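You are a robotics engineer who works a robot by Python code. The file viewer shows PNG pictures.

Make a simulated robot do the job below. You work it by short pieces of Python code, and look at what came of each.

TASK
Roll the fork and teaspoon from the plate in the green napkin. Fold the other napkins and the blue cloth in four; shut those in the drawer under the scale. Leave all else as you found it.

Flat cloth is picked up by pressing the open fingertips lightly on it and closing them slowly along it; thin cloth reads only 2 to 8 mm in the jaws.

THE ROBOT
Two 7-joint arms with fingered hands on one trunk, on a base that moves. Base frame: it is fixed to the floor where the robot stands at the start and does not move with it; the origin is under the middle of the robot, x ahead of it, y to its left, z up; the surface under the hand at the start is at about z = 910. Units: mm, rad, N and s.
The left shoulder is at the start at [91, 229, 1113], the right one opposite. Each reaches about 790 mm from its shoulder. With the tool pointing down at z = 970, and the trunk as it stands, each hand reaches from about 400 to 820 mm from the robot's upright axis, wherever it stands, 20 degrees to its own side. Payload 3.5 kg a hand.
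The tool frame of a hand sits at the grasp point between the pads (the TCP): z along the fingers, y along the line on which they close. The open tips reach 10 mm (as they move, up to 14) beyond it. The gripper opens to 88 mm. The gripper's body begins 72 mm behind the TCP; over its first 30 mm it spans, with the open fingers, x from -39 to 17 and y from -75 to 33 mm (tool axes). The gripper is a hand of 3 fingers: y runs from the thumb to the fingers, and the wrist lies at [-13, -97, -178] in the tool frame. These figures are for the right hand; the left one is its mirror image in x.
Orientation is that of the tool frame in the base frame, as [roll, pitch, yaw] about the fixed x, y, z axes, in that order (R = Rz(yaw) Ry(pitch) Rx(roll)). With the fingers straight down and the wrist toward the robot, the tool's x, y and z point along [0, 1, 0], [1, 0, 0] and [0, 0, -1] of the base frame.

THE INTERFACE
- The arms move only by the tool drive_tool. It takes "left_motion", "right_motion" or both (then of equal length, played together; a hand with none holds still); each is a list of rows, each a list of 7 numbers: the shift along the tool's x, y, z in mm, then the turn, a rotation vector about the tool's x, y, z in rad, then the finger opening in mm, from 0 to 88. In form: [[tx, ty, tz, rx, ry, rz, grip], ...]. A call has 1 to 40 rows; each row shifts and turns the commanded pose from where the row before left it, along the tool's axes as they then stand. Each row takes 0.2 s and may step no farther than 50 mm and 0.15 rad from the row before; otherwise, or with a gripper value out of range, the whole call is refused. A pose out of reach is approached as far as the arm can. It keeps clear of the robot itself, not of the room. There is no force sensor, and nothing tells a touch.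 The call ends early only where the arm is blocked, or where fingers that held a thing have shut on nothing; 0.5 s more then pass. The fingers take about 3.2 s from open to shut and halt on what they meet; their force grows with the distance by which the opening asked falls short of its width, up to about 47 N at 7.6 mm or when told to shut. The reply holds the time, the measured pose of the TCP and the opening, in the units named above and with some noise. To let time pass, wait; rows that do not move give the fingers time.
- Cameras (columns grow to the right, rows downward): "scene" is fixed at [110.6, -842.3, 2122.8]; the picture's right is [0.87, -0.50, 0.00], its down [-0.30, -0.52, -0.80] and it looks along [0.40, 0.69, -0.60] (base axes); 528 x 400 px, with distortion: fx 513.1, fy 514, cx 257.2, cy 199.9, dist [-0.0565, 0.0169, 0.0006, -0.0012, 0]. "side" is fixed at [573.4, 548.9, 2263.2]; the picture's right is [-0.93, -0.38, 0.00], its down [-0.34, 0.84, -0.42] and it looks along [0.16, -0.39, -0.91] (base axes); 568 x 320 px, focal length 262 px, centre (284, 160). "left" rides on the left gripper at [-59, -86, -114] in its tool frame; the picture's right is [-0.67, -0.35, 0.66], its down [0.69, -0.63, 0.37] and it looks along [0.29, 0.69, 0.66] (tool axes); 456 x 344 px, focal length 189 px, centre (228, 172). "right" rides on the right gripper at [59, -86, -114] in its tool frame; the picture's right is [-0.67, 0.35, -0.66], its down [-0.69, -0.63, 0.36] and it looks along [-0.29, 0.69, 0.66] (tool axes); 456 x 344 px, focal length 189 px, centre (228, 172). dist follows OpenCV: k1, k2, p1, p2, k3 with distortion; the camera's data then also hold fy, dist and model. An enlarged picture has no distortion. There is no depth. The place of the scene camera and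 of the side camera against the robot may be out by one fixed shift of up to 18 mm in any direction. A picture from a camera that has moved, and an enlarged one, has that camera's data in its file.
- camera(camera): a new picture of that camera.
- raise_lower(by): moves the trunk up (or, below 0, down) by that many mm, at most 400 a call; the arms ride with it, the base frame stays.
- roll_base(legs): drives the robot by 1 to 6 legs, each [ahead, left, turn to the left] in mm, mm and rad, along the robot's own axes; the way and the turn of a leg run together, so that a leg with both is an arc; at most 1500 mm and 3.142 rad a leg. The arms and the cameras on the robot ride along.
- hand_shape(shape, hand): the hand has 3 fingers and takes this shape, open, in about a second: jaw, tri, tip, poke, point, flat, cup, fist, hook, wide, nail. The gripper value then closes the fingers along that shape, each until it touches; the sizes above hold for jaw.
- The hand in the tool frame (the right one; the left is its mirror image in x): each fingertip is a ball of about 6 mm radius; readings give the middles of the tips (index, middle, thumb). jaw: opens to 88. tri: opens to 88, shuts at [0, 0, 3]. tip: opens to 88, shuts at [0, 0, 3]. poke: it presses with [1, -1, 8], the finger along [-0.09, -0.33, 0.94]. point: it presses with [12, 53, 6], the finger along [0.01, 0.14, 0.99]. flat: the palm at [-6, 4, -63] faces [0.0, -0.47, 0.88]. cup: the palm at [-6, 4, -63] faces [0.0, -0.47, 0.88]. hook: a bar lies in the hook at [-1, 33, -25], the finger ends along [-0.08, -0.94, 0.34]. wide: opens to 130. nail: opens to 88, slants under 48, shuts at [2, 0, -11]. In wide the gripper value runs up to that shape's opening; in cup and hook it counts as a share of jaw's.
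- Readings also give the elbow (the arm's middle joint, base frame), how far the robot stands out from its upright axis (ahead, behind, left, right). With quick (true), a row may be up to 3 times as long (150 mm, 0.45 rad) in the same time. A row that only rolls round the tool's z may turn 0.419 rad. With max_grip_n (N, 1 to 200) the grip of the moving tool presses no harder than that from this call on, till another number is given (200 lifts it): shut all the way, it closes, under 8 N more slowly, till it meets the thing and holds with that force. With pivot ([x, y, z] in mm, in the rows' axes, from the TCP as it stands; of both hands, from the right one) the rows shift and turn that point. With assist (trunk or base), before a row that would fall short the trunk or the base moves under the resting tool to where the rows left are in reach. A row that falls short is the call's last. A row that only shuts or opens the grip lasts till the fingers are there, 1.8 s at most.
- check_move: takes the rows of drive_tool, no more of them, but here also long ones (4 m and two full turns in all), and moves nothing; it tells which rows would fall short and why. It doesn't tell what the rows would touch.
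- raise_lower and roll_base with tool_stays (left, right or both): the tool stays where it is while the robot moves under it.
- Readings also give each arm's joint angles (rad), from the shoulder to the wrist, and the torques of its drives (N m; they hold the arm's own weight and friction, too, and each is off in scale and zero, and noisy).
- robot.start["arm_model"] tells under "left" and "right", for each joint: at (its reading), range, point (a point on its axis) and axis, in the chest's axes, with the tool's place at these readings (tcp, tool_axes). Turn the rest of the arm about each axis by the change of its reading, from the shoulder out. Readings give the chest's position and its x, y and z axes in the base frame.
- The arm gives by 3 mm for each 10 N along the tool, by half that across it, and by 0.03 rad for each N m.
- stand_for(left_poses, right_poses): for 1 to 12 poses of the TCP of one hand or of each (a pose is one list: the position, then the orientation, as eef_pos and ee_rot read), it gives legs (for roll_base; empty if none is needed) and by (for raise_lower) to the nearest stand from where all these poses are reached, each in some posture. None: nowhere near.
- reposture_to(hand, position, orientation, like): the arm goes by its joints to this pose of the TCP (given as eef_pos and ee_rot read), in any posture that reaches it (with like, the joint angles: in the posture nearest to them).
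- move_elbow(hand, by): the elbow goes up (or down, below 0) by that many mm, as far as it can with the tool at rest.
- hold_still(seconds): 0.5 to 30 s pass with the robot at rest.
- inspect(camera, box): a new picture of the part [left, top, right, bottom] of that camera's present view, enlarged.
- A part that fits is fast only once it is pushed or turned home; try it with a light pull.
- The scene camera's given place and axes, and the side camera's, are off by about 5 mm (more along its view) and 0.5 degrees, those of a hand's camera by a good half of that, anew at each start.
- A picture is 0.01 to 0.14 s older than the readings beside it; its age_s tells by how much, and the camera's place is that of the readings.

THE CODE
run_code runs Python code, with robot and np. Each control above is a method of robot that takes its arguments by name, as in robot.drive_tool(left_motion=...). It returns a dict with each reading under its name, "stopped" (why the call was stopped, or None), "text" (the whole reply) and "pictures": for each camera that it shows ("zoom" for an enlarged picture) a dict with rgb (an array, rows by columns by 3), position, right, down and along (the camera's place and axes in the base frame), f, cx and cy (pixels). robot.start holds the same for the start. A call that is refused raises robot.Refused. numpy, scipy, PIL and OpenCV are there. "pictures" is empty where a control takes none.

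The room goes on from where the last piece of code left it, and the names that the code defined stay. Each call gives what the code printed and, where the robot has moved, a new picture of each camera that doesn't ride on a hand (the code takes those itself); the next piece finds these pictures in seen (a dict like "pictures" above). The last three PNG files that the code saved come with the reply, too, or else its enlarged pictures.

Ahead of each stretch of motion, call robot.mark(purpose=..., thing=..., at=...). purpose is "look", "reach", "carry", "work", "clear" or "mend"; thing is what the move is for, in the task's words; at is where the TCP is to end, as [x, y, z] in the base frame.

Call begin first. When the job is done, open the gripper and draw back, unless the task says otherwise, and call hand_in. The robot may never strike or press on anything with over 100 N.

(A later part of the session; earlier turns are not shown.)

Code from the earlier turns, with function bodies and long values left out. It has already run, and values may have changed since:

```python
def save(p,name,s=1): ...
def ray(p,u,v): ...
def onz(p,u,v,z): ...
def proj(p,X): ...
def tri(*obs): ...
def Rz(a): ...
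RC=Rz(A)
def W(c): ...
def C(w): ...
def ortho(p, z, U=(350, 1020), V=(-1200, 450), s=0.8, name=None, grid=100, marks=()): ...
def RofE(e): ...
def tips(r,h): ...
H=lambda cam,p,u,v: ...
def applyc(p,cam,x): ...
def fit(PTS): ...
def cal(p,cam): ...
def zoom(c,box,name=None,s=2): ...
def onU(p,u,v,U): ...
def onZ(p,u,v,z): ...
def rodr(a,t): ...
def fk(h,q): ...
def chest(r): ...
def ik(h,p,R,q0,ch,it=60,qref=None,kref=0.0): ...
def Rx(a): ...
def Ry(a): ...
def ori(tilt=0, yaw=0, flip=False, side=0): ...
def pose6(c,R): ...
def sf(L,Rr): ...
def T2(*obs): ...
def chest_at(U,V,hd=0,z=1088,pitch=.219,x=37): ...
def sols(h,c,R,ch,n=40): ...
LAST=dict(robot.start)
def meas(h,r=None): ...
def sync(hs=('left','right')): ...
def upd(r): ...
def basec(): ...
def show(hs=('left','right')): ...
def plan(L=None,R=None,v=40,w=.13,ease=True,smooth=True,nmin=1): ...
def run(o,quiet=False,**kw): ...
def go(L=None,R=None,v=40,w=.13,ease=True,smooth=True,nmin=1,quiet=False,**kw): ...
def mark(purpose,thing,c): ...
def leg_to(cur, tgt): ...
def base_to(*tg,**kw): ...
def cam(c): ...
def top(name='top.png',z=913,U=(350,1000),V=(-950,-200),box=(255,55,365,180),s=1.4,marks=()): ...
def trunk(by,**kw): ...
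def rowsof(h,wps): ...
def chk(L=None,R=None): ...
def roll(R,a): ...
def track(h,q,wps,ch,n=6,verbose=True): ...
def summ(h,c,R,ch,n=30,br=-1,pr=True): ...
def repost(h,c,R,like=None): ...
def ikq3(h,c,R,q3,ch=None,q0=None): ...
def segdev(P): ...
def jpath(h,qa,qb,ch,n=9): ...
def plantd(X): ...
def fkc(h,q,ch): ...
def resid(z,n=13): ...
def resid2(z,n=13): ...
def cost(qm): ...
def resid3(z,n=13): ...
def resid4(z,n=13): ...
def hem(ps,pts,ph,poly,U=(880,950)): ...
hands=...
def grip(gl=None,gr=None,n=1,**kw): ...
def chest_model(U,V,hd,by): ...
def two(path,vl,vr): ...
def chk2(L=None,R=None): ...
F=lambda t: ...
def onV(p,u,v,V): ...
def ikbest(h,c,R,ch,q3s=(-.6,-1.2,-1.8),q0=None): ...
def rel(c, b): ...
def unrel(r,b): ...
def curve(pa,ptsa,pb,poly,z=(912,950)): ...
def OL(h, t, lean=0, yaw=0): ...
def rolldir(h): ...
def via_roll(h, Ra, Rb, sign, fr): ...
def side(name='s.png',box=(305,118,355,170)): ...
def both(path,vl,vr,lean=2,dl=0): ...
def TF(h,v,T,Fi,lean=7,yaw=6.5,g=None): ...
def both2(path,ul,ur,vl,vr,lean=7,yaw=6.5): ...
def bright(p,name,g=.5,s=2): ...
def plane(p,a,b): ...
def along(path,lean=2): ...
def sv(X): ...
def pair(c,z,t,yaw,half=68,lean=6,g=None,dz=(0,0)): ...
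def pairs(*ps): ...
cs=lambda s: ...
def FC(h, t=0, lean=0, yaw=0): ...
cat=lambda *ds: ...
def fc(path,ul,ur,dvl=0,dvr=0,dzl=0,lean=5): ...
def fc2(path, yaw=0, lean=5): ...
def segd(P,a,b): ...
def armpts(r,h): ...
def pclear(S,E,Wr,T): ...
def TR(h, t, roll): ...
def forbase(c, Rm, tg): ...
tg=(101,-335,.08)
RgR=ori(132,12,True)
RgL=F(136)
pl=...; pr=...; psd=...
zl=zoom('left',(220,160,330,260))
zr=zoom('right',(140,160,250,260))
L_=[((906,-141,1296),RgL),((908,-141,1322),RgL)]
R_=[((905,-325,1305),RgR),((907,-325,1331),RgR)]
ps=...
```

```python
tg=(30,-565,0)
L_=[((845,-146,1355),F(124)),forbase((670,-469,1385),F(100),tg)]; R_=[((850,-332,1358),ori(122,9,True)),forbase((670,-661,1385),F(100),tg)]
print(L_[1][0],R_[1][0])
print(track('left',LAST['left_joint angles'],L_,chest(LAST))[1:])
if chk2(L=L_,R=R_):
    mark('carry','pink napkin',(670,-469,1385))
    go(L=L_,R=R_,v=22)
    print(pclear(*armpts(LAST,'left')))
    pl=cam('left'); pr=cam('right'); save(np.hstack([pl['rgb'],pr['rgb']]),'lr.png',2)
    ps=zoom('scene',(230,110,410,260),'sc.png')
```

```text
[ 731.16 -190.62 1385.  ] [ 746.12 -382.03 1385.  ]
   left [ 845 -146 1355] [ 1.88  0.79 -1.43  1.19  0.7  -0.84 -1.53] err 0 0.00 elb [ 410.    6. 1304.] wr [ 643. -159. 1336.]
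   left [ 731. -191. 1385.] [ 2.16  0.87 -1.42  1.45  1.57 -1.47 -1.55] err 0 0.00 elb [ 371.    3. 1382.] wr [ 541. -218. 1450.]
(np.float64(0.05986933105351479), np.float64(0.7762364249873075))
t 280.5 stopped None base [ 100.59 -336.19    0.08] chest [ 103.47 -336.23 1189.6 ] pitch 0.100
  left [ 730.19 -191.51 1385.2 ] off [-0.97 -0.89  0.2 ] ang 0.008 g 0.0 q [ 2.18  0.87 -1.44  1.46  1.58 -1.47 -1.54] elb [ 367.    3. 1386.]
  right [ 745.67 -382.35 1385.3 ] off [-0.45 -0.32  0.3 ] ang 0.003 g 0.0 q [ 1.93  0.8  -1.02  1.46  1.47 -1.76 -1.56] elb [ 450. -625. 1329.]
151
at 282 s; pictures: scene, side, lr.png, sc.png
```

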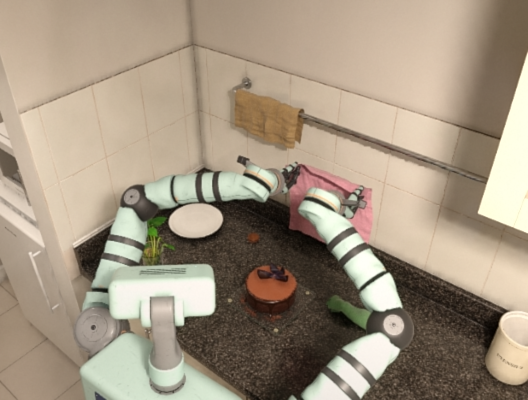

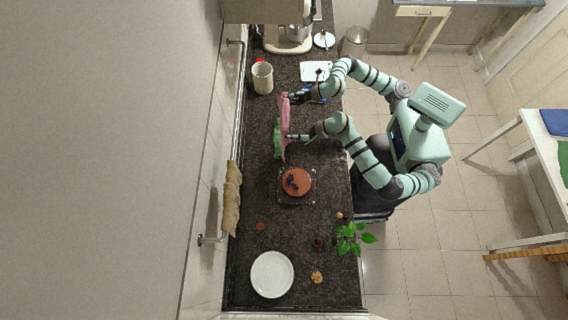

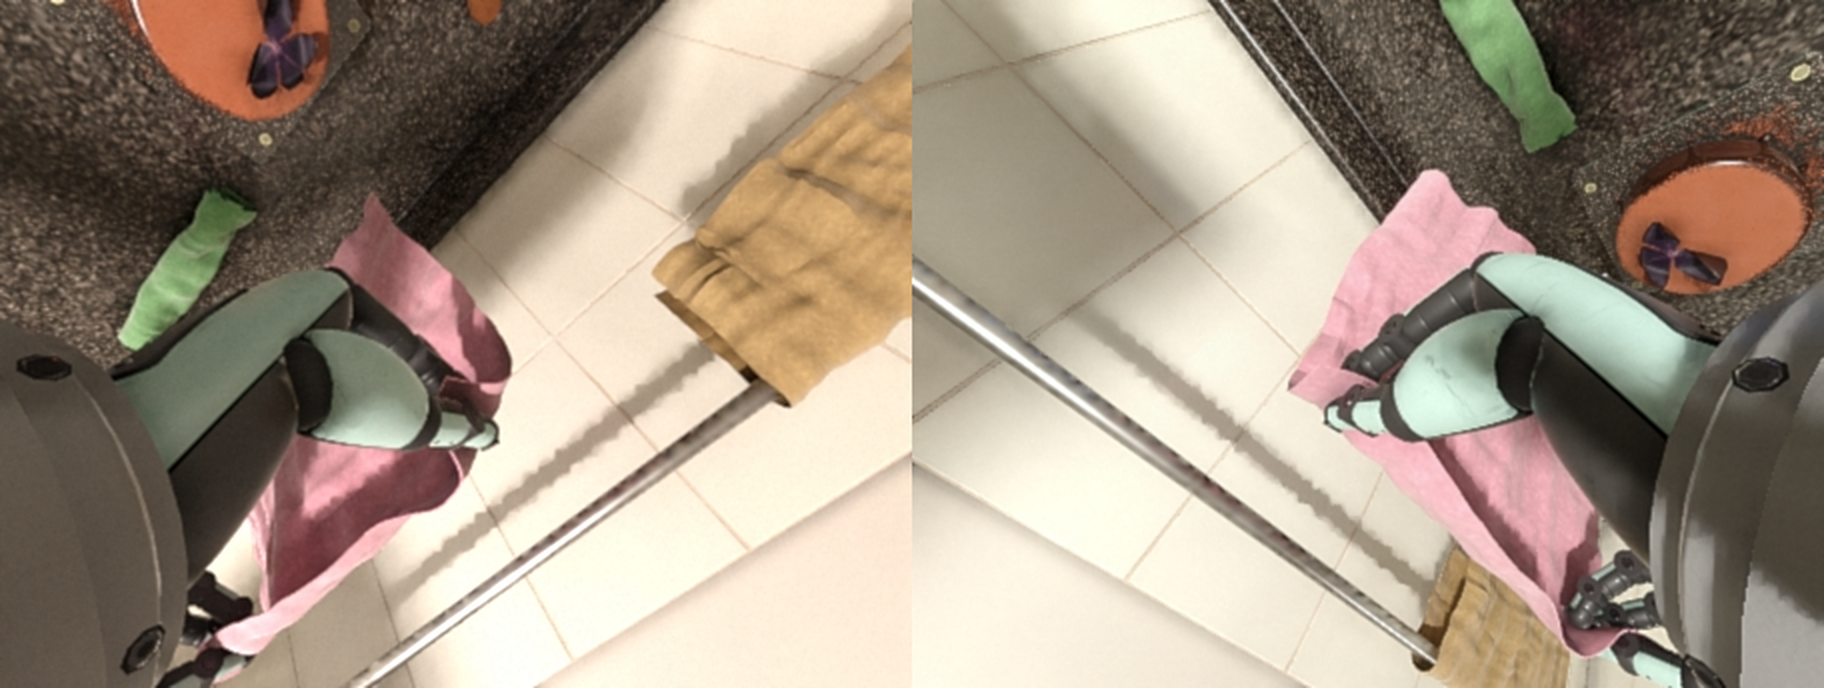

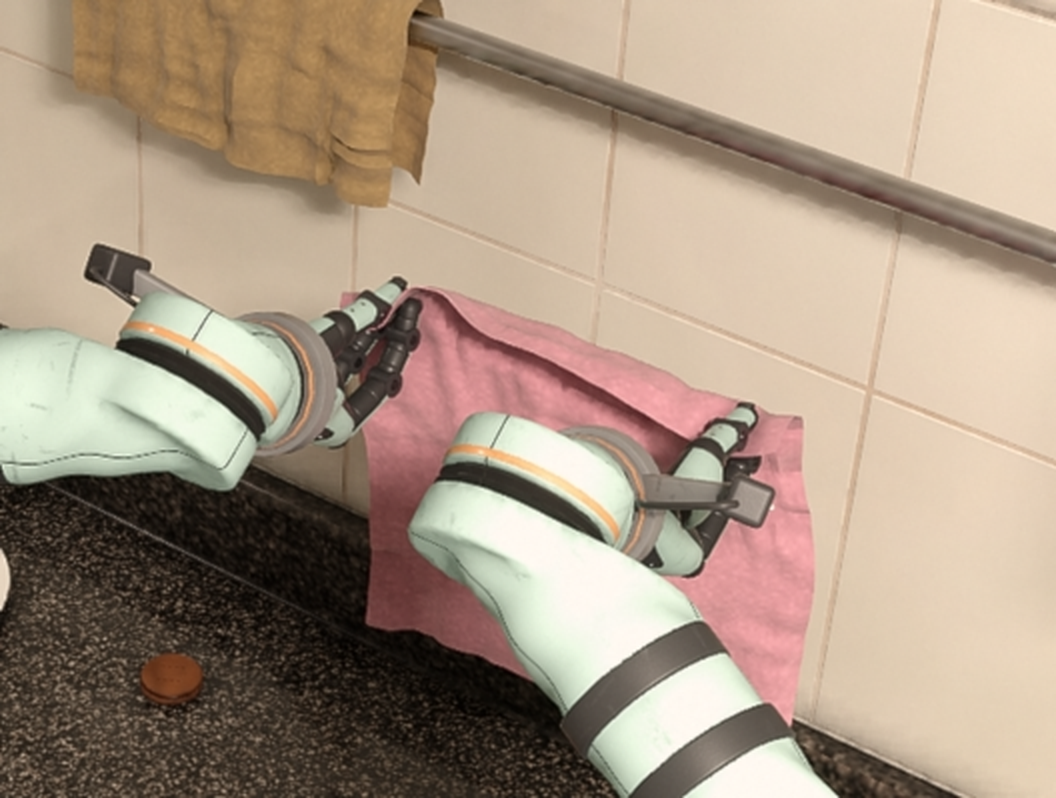

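```python
base_to(tg)
vl,vr=-467.5,-662.5
p1=[(580,1290,F(85)),(480,1160,F(62))]
p2=[(488,1128,F(60)),(545,1070,F(57)),(605,1005,F(55))]
p3=[(590,985,F(55)),(540,958,F(55)),(500,934,F(52))]
ok=chk2(**two(p1+p2+p3,vl,vr)); print(ok)
if ok:
    mark('carry','pink napkin',(480,vl,1160))
    go(**two(p1,vl,vr),v=32)
    pl=cam('left'); pr=cam('right'); save(np.hstack([pl['rgb'],pr['rgb']]),'lr.png',2)
    psd=zoom('side',(295,75,365,150),'s.png')
```

```text
t 286.5 stopped None base [  28.8  -564.35    0.01] chest [  32.39 -564.23 1189.6 ] pitch 0.099
  left [ 668.7  -467.46 1386.1 ] off [0. 0. 0.] ang 0.000 g 0.0 q [ 2.18  0.87 -1.44  1.46  1.58 -1.47 -1.54] elb [ 321. -245. 1386.]
  right [ 668.98 -659.09 1385.9 ] off [0. 0. 0.] ang 0.000 g 0.0 q [ 1.93  0.8  -1.02  1.46  1.47 -1.76 -1.56] elb [ 357. -877. 1329.]
True
t 289.7 stopped None base [  28.88 -564.16    0.01] chest [  32.74 -562.76 1189.  ] pitch 0.100
  left [ 480.17 -466.37 1158.9 ] off [ 0.17  1.13 -1.1 ] ang 0.001 g 0.0 q [ 2.16  1.02 -1.57  2.13  2.12 -1.58 -1.12] elb [ 307. -202. 1377.]
  right [ 480.47 -661.   1159.1 ] off [ 0.47  1.5  -0.9 ] ang 0.003 g 0.0 q [ 1.87  1.   -1.22  2.14  2.17 -1.92 -0.96] elb [ 339. -933. 1316.]
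at 292 s; pictures: scene, side, lr.png, s.png
```

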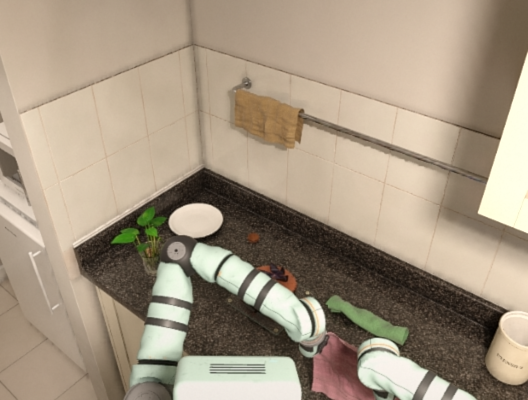

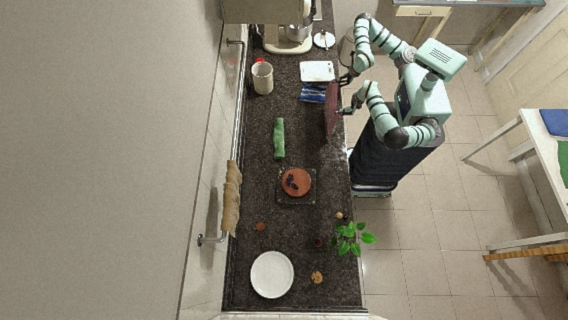

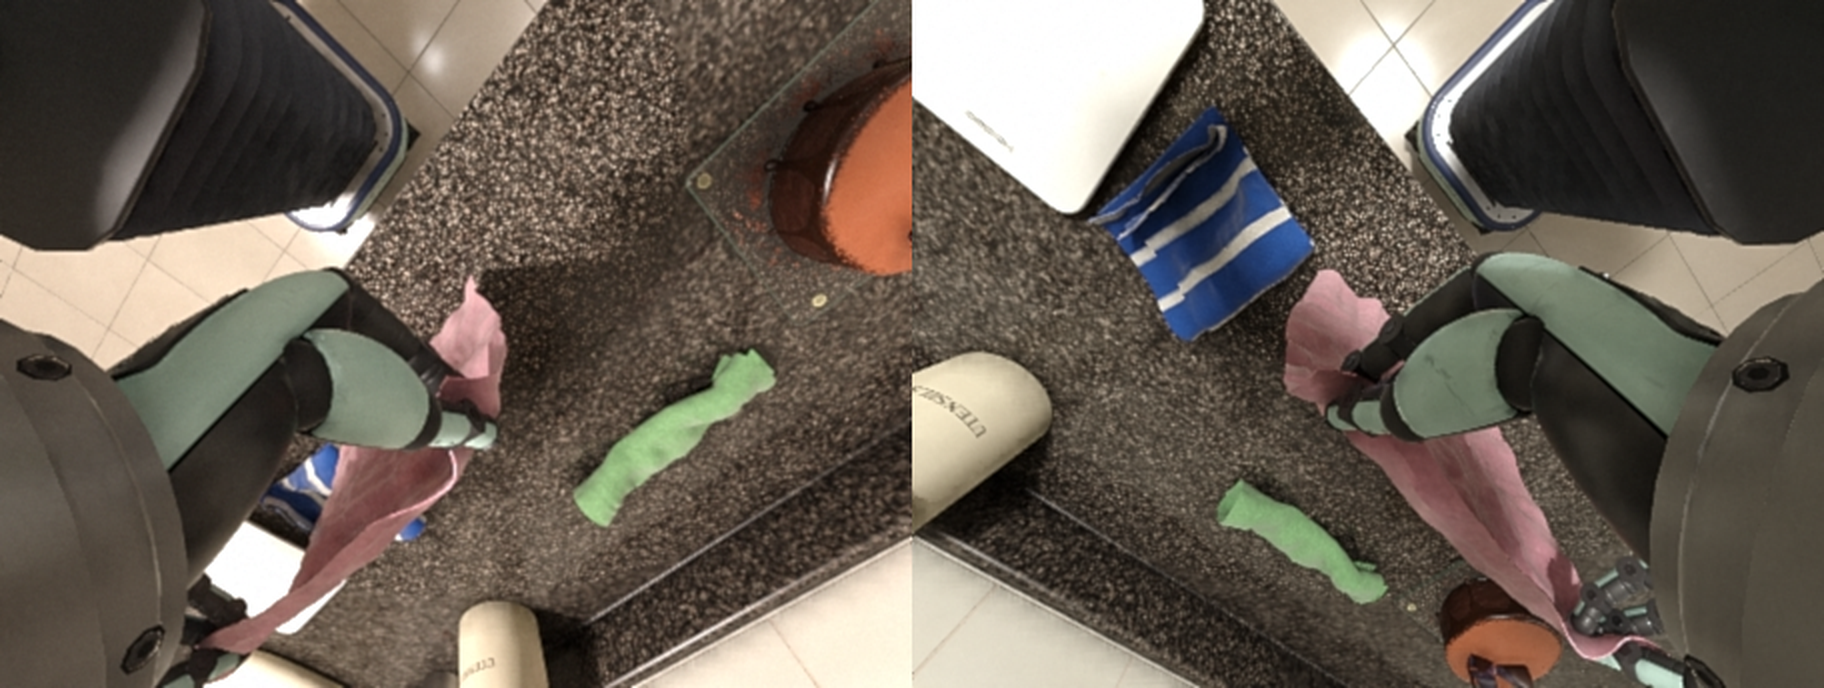

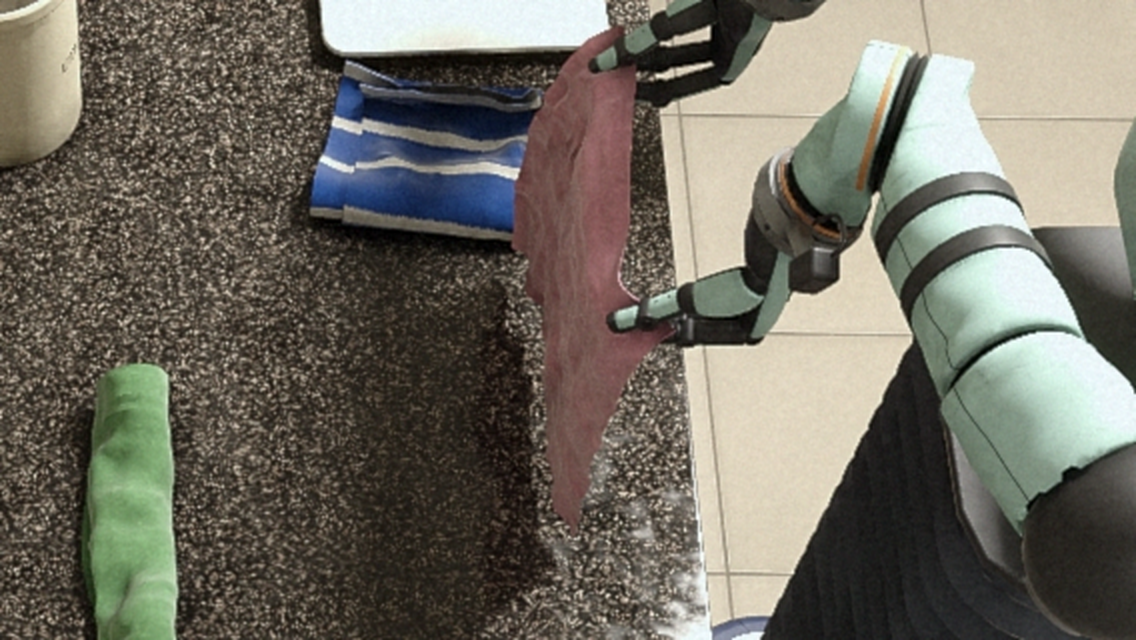

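```python
print('L',T2((pl,472/2,276/2),(psd,575,532)))
print('R',T2((pr,(1325-912)/2,269/2),(psd,515,245)))
print('R2',T2((pr,(1372-912)/2,298/2),(psd,528,292)))
print('held L',T2((pl,440/2,378/2),(psd,676,332)))
print(C(tips(LAST,'left')),C(tips(LAST,'right')))
ps=zoom('scene',(295,315,395,400),'sc.png')
```

```text
L (array([ 479.56, -454.86,  936.65]), [3.0, 3.0])
R (array([ 503.29, -692.82,  930.85]), [2.6, 2.6])
R2 (array([ 492.7 , -644.91,  937.88]), [7.4, 7.4])
held L (array([ 455.75, -457.43, 1167.94]), [2.3, 2.3])
[[ 482.7  -464.26 1156.42]
 [ 483.84 -476.17 1157.28]
 [ 487.55 -468.07 1163.81]] [[ 482.57 -667.31 1155.18]
 [ 484.31 -650.6  1159.06]
 [ 485.23 -662.59 1161.45]]
at 292 s; pictures: sc.png
```

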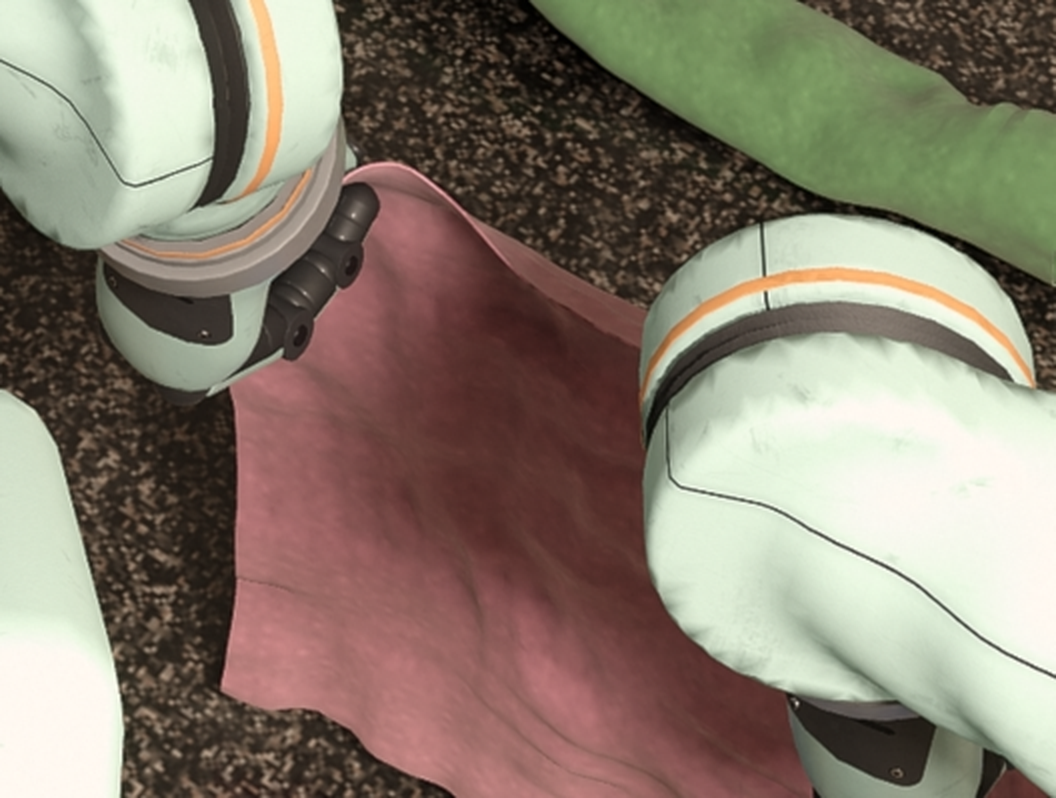

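```python
vl,vr=-458,-653
p2=[(488,1140,F(60)),(545,1095,F(57)),(612,1024,F(55))]
p3=[(592,1006,F(55)),(558,982,F(55)),(532,952,F(53))]
mark('work','pink napkin: fold in half',(520,vl,935))
if chk2(**two(p2+p3,vl,vr)):
    go(**two(p2,vl,vr),v=24)
    psd=zoom('side',(290,85,345,145),'s0.png')
    go(**two(p3,vl,vr),v=18)
    pl=cam('left'); pr=cam('right'); save(np.hstack([pl['rgb'],pr['rgb']]),'lr.png',2)
    pt=top('top.png',U=(420,700),V=(-760,-400),s=2.8,z=913,box=(295,85,345,145))
```

```text
t 294.2 stopped None base [  28.88 -564.16    0.01] chest [  34.32 -562.83 1188.9 ] pitch 0.101
  left [ 612.86 -457.19 1023.1 ] off [ 0.86  0.81 -0.9 ] ang 0.002 g 0.0 q [ 1.77  0.8  -1.58  1.6   1.9  -1.44 -1.52] elb [ 369. -231. 1267.]
  right [ 613.16 -651.82 1023.4 ] off [ 1.16  1.18 -0.6 ] ang 0.005 g 0.0 q [ 1.54  0.72 -1.23  1.58  1.83 -1.76 -1.41] elb [ 380. -890. 1204.]
t 296.4 stopped None base [  28.88 -564.16    0.01] chest [  33.09 -562.68 1189.9 ] pitch 0.099
  left [ 532.23 -456.43  951.  ] off [ 0.23  1.57 -1.  ] ang 0.004 g 0.0 q [ 1.69  0.83 -1.68  1.9   1.7  -1.35 -1.26] elb [ 366. -214. 1246.]
  right [ 532.27 -652.04  952.  ] off [0.27 0.96 0.  ] ang 0.005 g 0.0 q [ 1.41  0.77 -1.32  1.88  1.68 -1.72 -1.18] elb [ 369. -915. 1171.]
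at 297 s; pictures: scene, side, s0.png, lr.png, top.png
```

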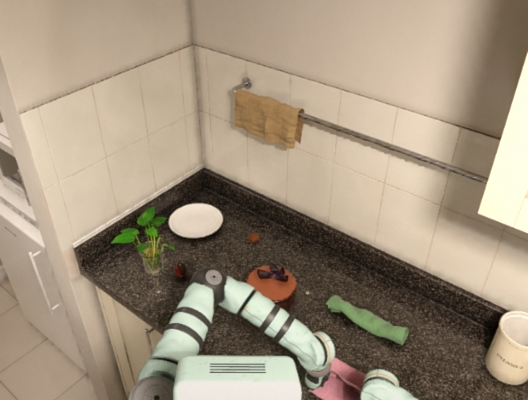

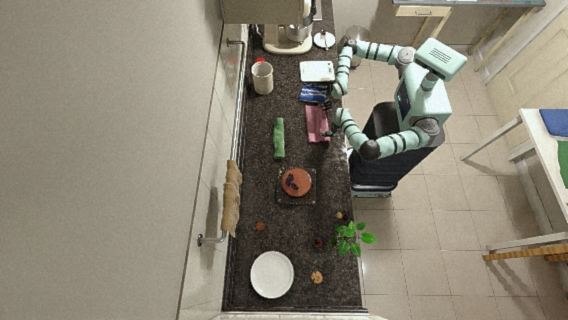

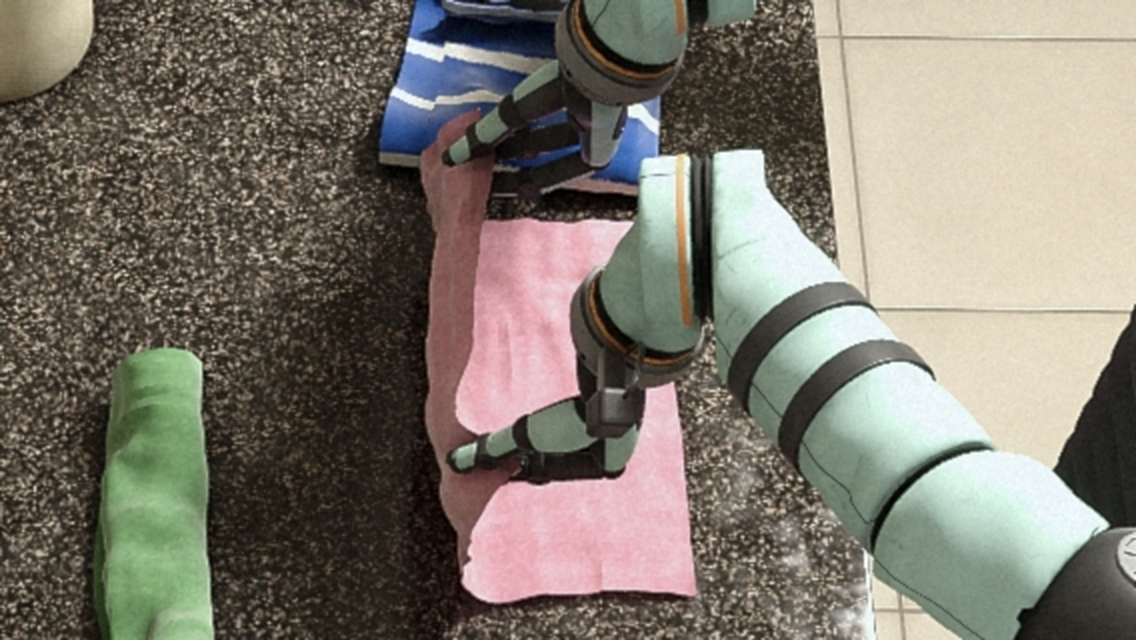

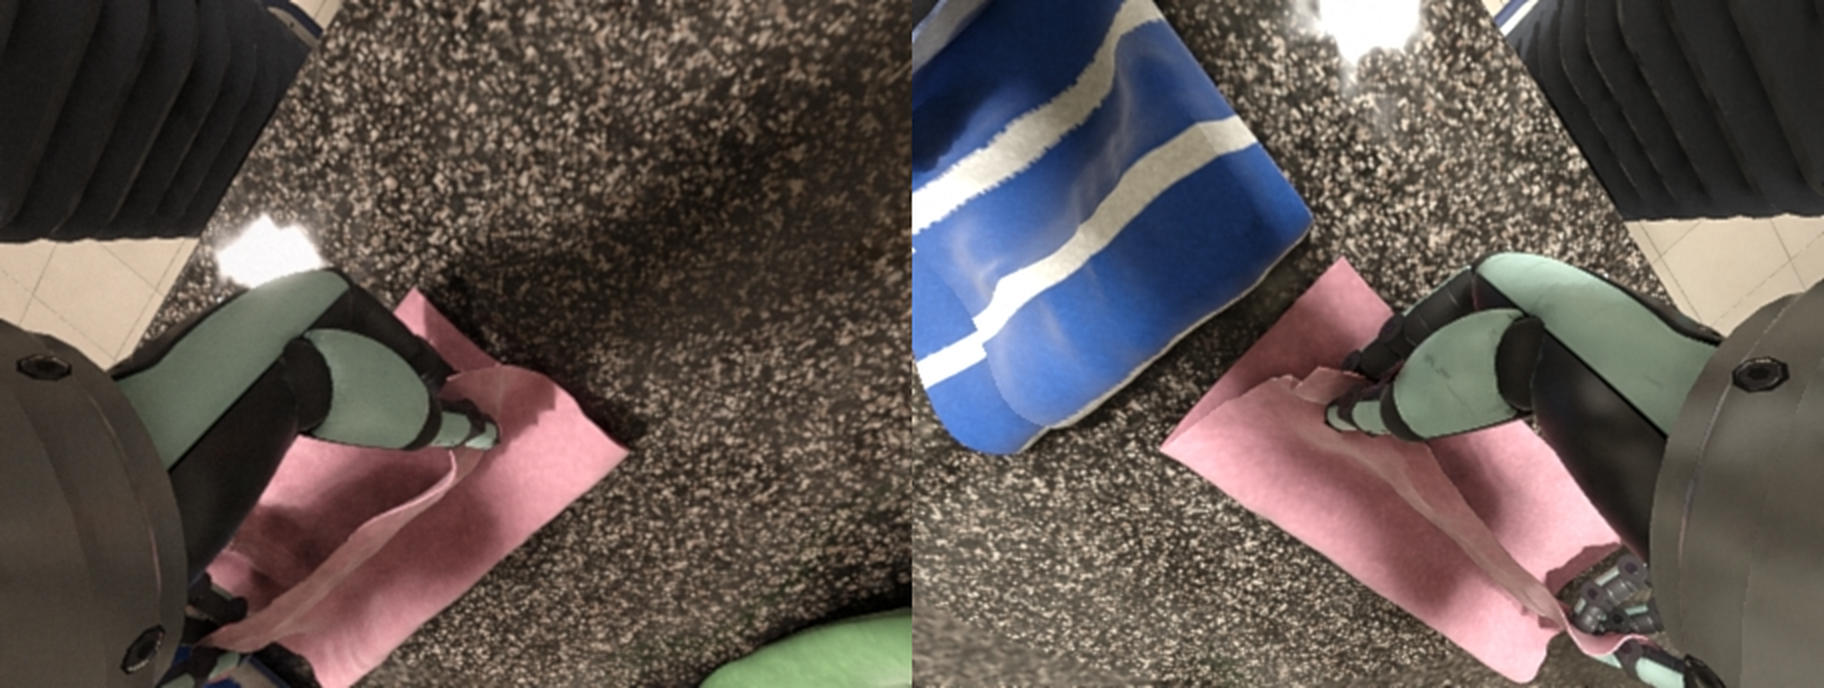

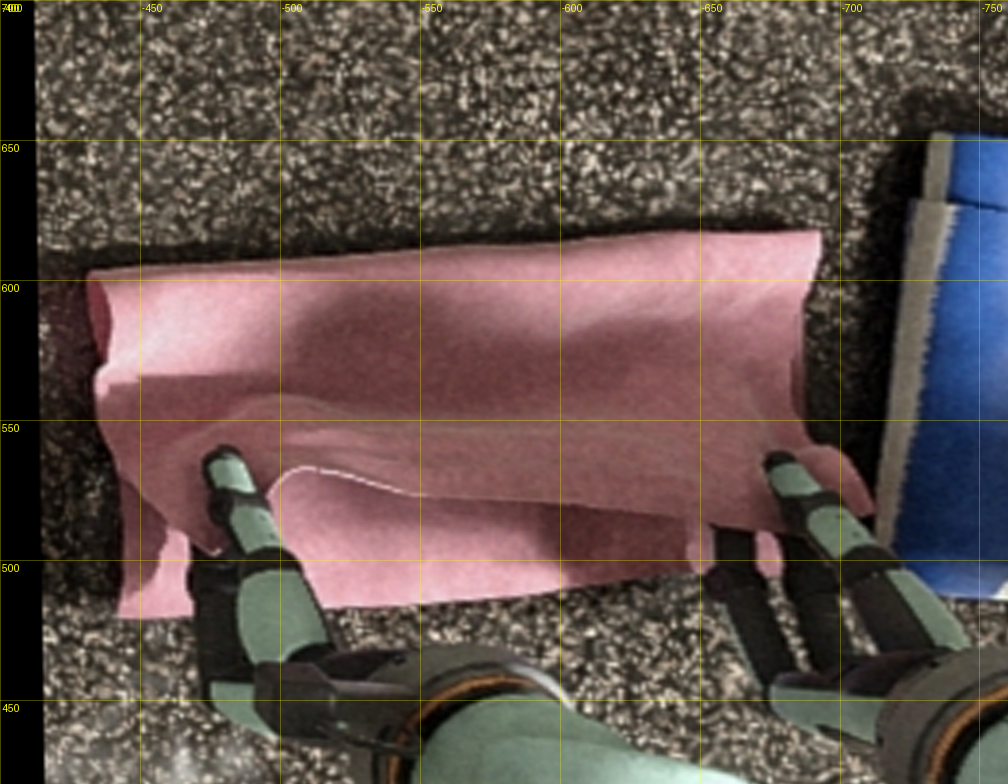

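```python
print('botL',onZ(pl,415/2,287/2,913),'botR',onZ(pr,(1342-912)/2,257/2,913))
print('foldL',onZ(pl,629/2,452/2,920),'foldR',onZ(pr,(1161-912)/2,449/2,920))
zl=zoom('left',(170,120,330,260)); zr=zoom('right',(120,110,280,250)); save(np.hstack([zl['rgb'],zr['rgb']]),'h.png',2)
psd=zoom('side',(305,98,345,145),'s.png')
```

```text
botL [ 479.06 -444.76  913.  ] botR [ 495.25 -693.84  913.  ]
foldL [ 607.39 -431.21  920.  ] foldR [ 618.7  -689.45  920.  ]
at 297 s; pictures: h.png, s.png
```

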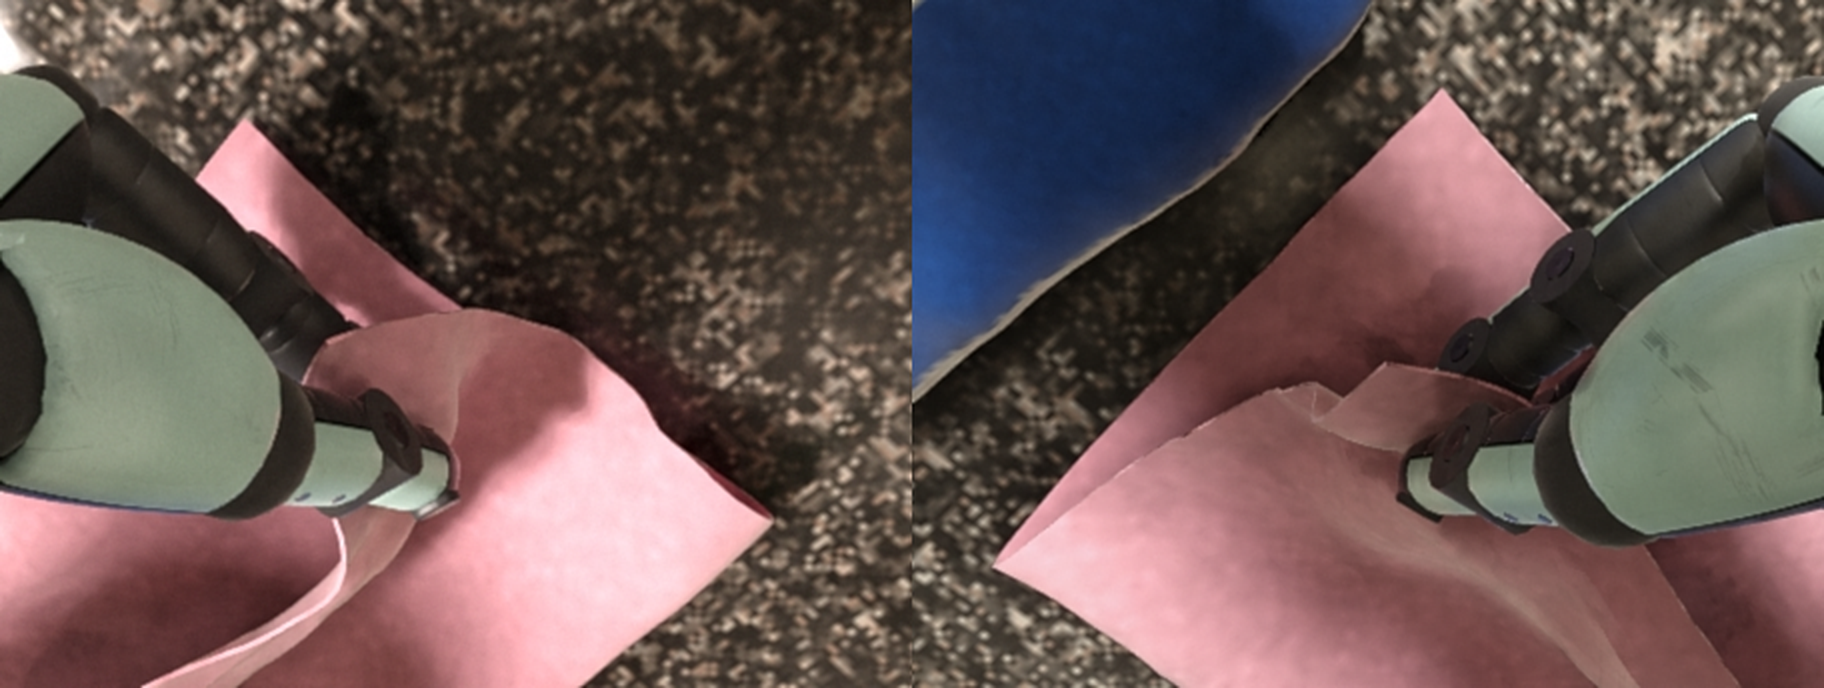

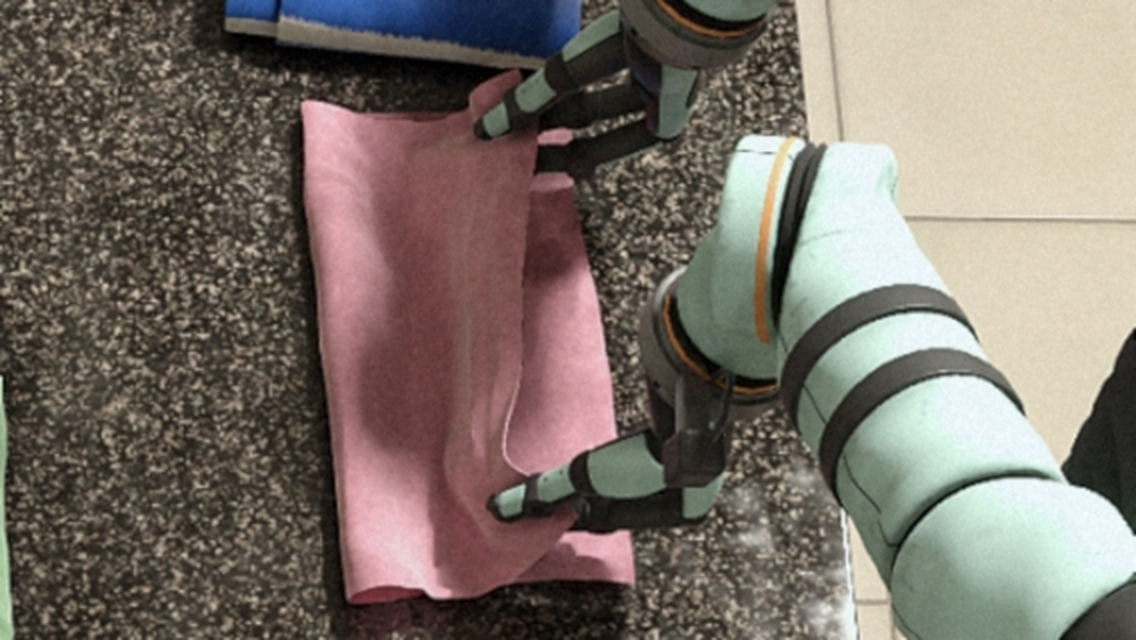

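```python
Fy=lambda t,y:ori(t,y,True)
a=dict(L=[((514,-470,940),Fy(52,2)),((504,-475,931),Fy(50,3))],R=[((521,-667,940),Fy(52,2)),((514,-672,931),Fy(50,3))])
b=dict(L=[((503,-475,937),Fy(48,3),24)],R=[((513,-672,937),Fy(48,3),24)])
c=dict(L=[((480,-476,942),Fy(42,3),24)],R=[((490,-673,942),Fy(42,3),24)])
if chk2(**cat(a,b,c)):
    go(**a,v=10)
    mark('clear','pink napkin',(480,-476,942))
    go(**b,v=2,nmin=5,ease=False)
    zl=zoom('left',(170,120,330,260)); zr=zoom('right',(120,110,280,250)); save(np.hstack([zl['rgb'],zr['rgb']]),'h.png',2)
    psd=zoom('side',(305,98,345,145),'s.png')
```

```text
t 298.2 stopped None base [  28.88 -564.16    0.01] chest [  33.08 -562.99 1189.6 ] pitch 0.099
  left [ 504.23 -474.03  930.4 ] off [ 0.23  0.97 -0.6 ] ang 0.002 g 0.0 q [ 1.69  0.76 -1.7   1.92  1.7  -1.36 -1.12] elb [ 375. -234. 1238.]
  right [ 514.01 -671.04  930.8 ] off [ 0.01  0.96 -0.2 ] ang 0.004 g 0.0 q [ 1.33  0.83 -1.3   1.94  1.68 -1.7  -1.25] elb [ 356. -936. 1156.]
t 299.7 stopped None base [  28.88 -564.16    0.01] chest [  32.8  -562.88 1189.6 ] pitch 0.099
  left [ 503.49 -474.28  937.5 ] off [0.49 0.72 0.5 ] ang 0.004 g 24.9 q [ 1.7   0.77 -1.69  1.91  1.78 -1.37 -1.16] elb [ 374. -232. 1243.]
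  right [ 513.33 -670.57  937.2 ] off [0.33 1.43 0.2 ] ang 0.004 g 26.4 q [ 1.35  0.83 -1.3   1.93  1.74 -1.71 -1.27] elb [ 359. -935. 1162.]
at 300 s; pictures: scene, side, h.png, s.png
```

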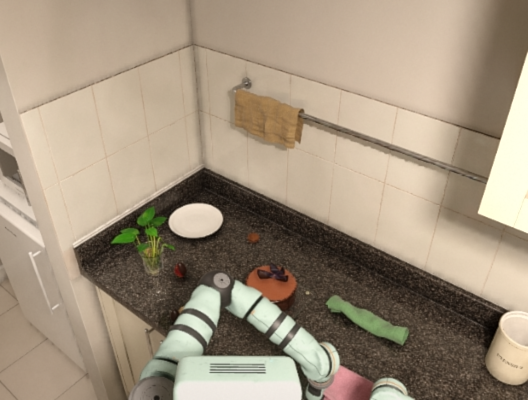

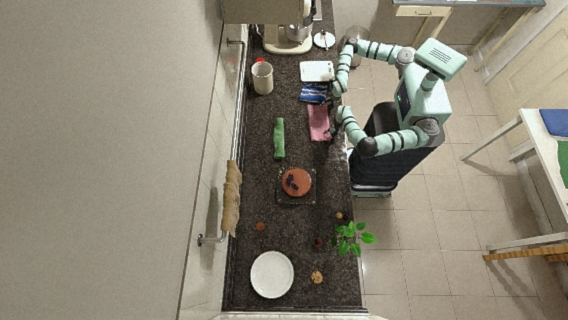

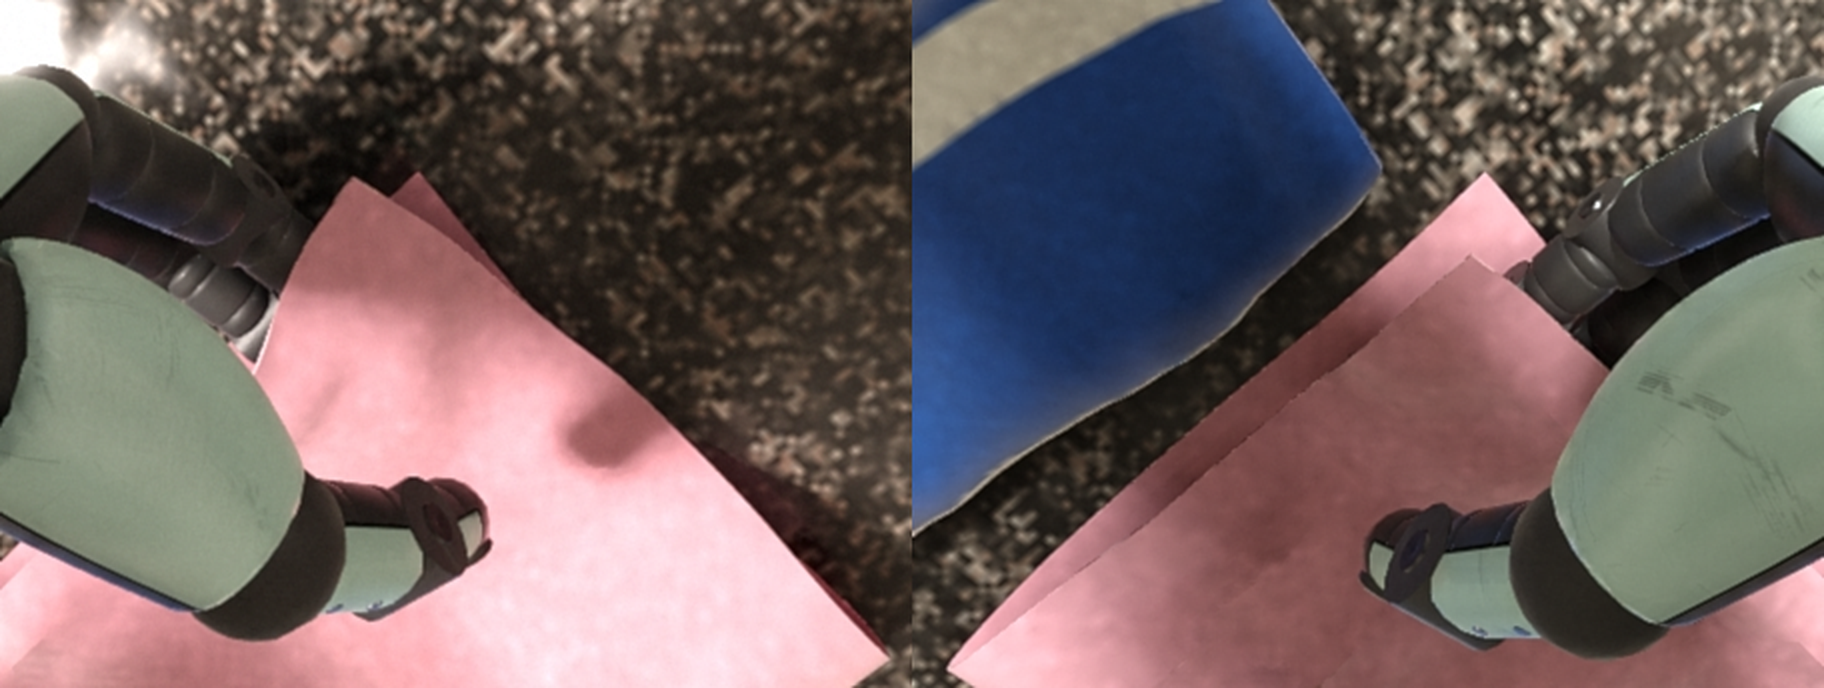

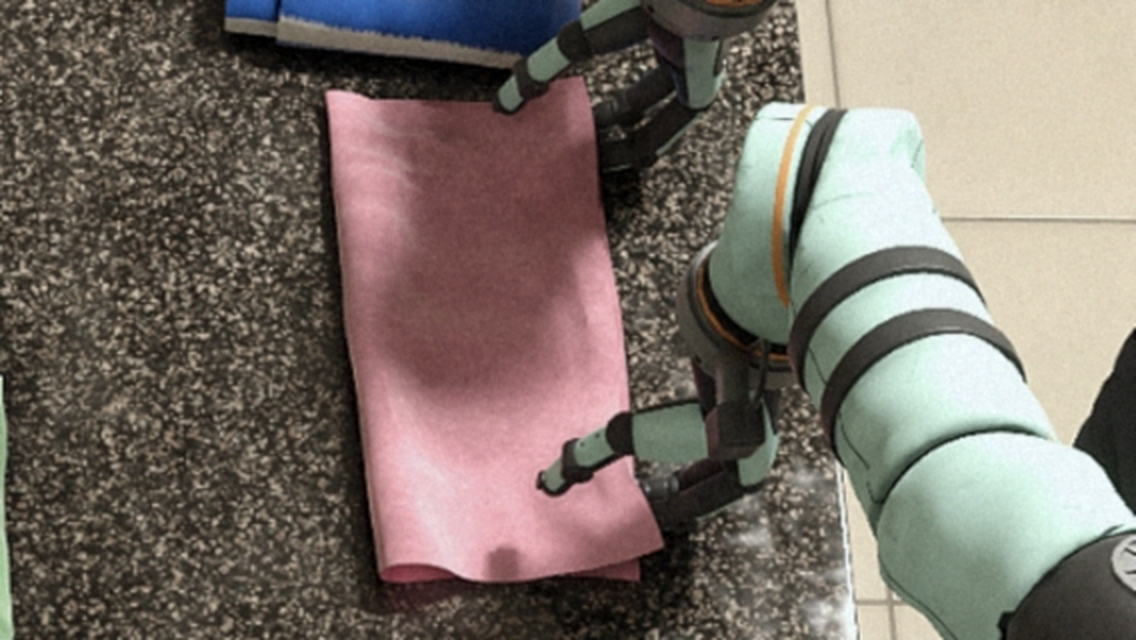

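```python
c=dict(L=[((478,-476,938),Fy(44,3),24),((468,-476,955),Fy(40,3),24)],R=[((490,-673,938),Fy(44,3),24),((480,-673,955),Fy(40,3),24)])
go(**c,v=10)
pl=cam('left'); pr=cam('right'); save(np.hstack([pl['rgb'],pr['rgb']]),'lr.png',2)
psd=zoom('side',(305,98,345,145),'s.png')
pt=top('top.png',U=(420,700),V=(-760,-400),s=2.8,z=914,box=(300,92,345,145))
```

```text
t 301.3 stopped None base [  28.88 -564.16    0.01] chest [  33.08 -562.99 1189.6 ] pitch 0.099
  left [ 468.36 -475.32  954.8 ] off [ 0.36  0.68 -0.2 ] ang 0.002 g 24.4 q [ 1.74  0.8  -1.67  1.96  1.99 -1.41 -1.2 ] elb [ 370. -227. 1259.]
  right [ 480.79 -671.85  955.  ] off [0.79 1.15 0.  ] ang 0.003 g 25.2 q [ 1.42  0.86 -1.31  1.97  1.98 -1.77 -1.24] elb [ 359. -936. 1185.]
at 301 s; pictures: scene, side, lr.png, s.png, top.png
```

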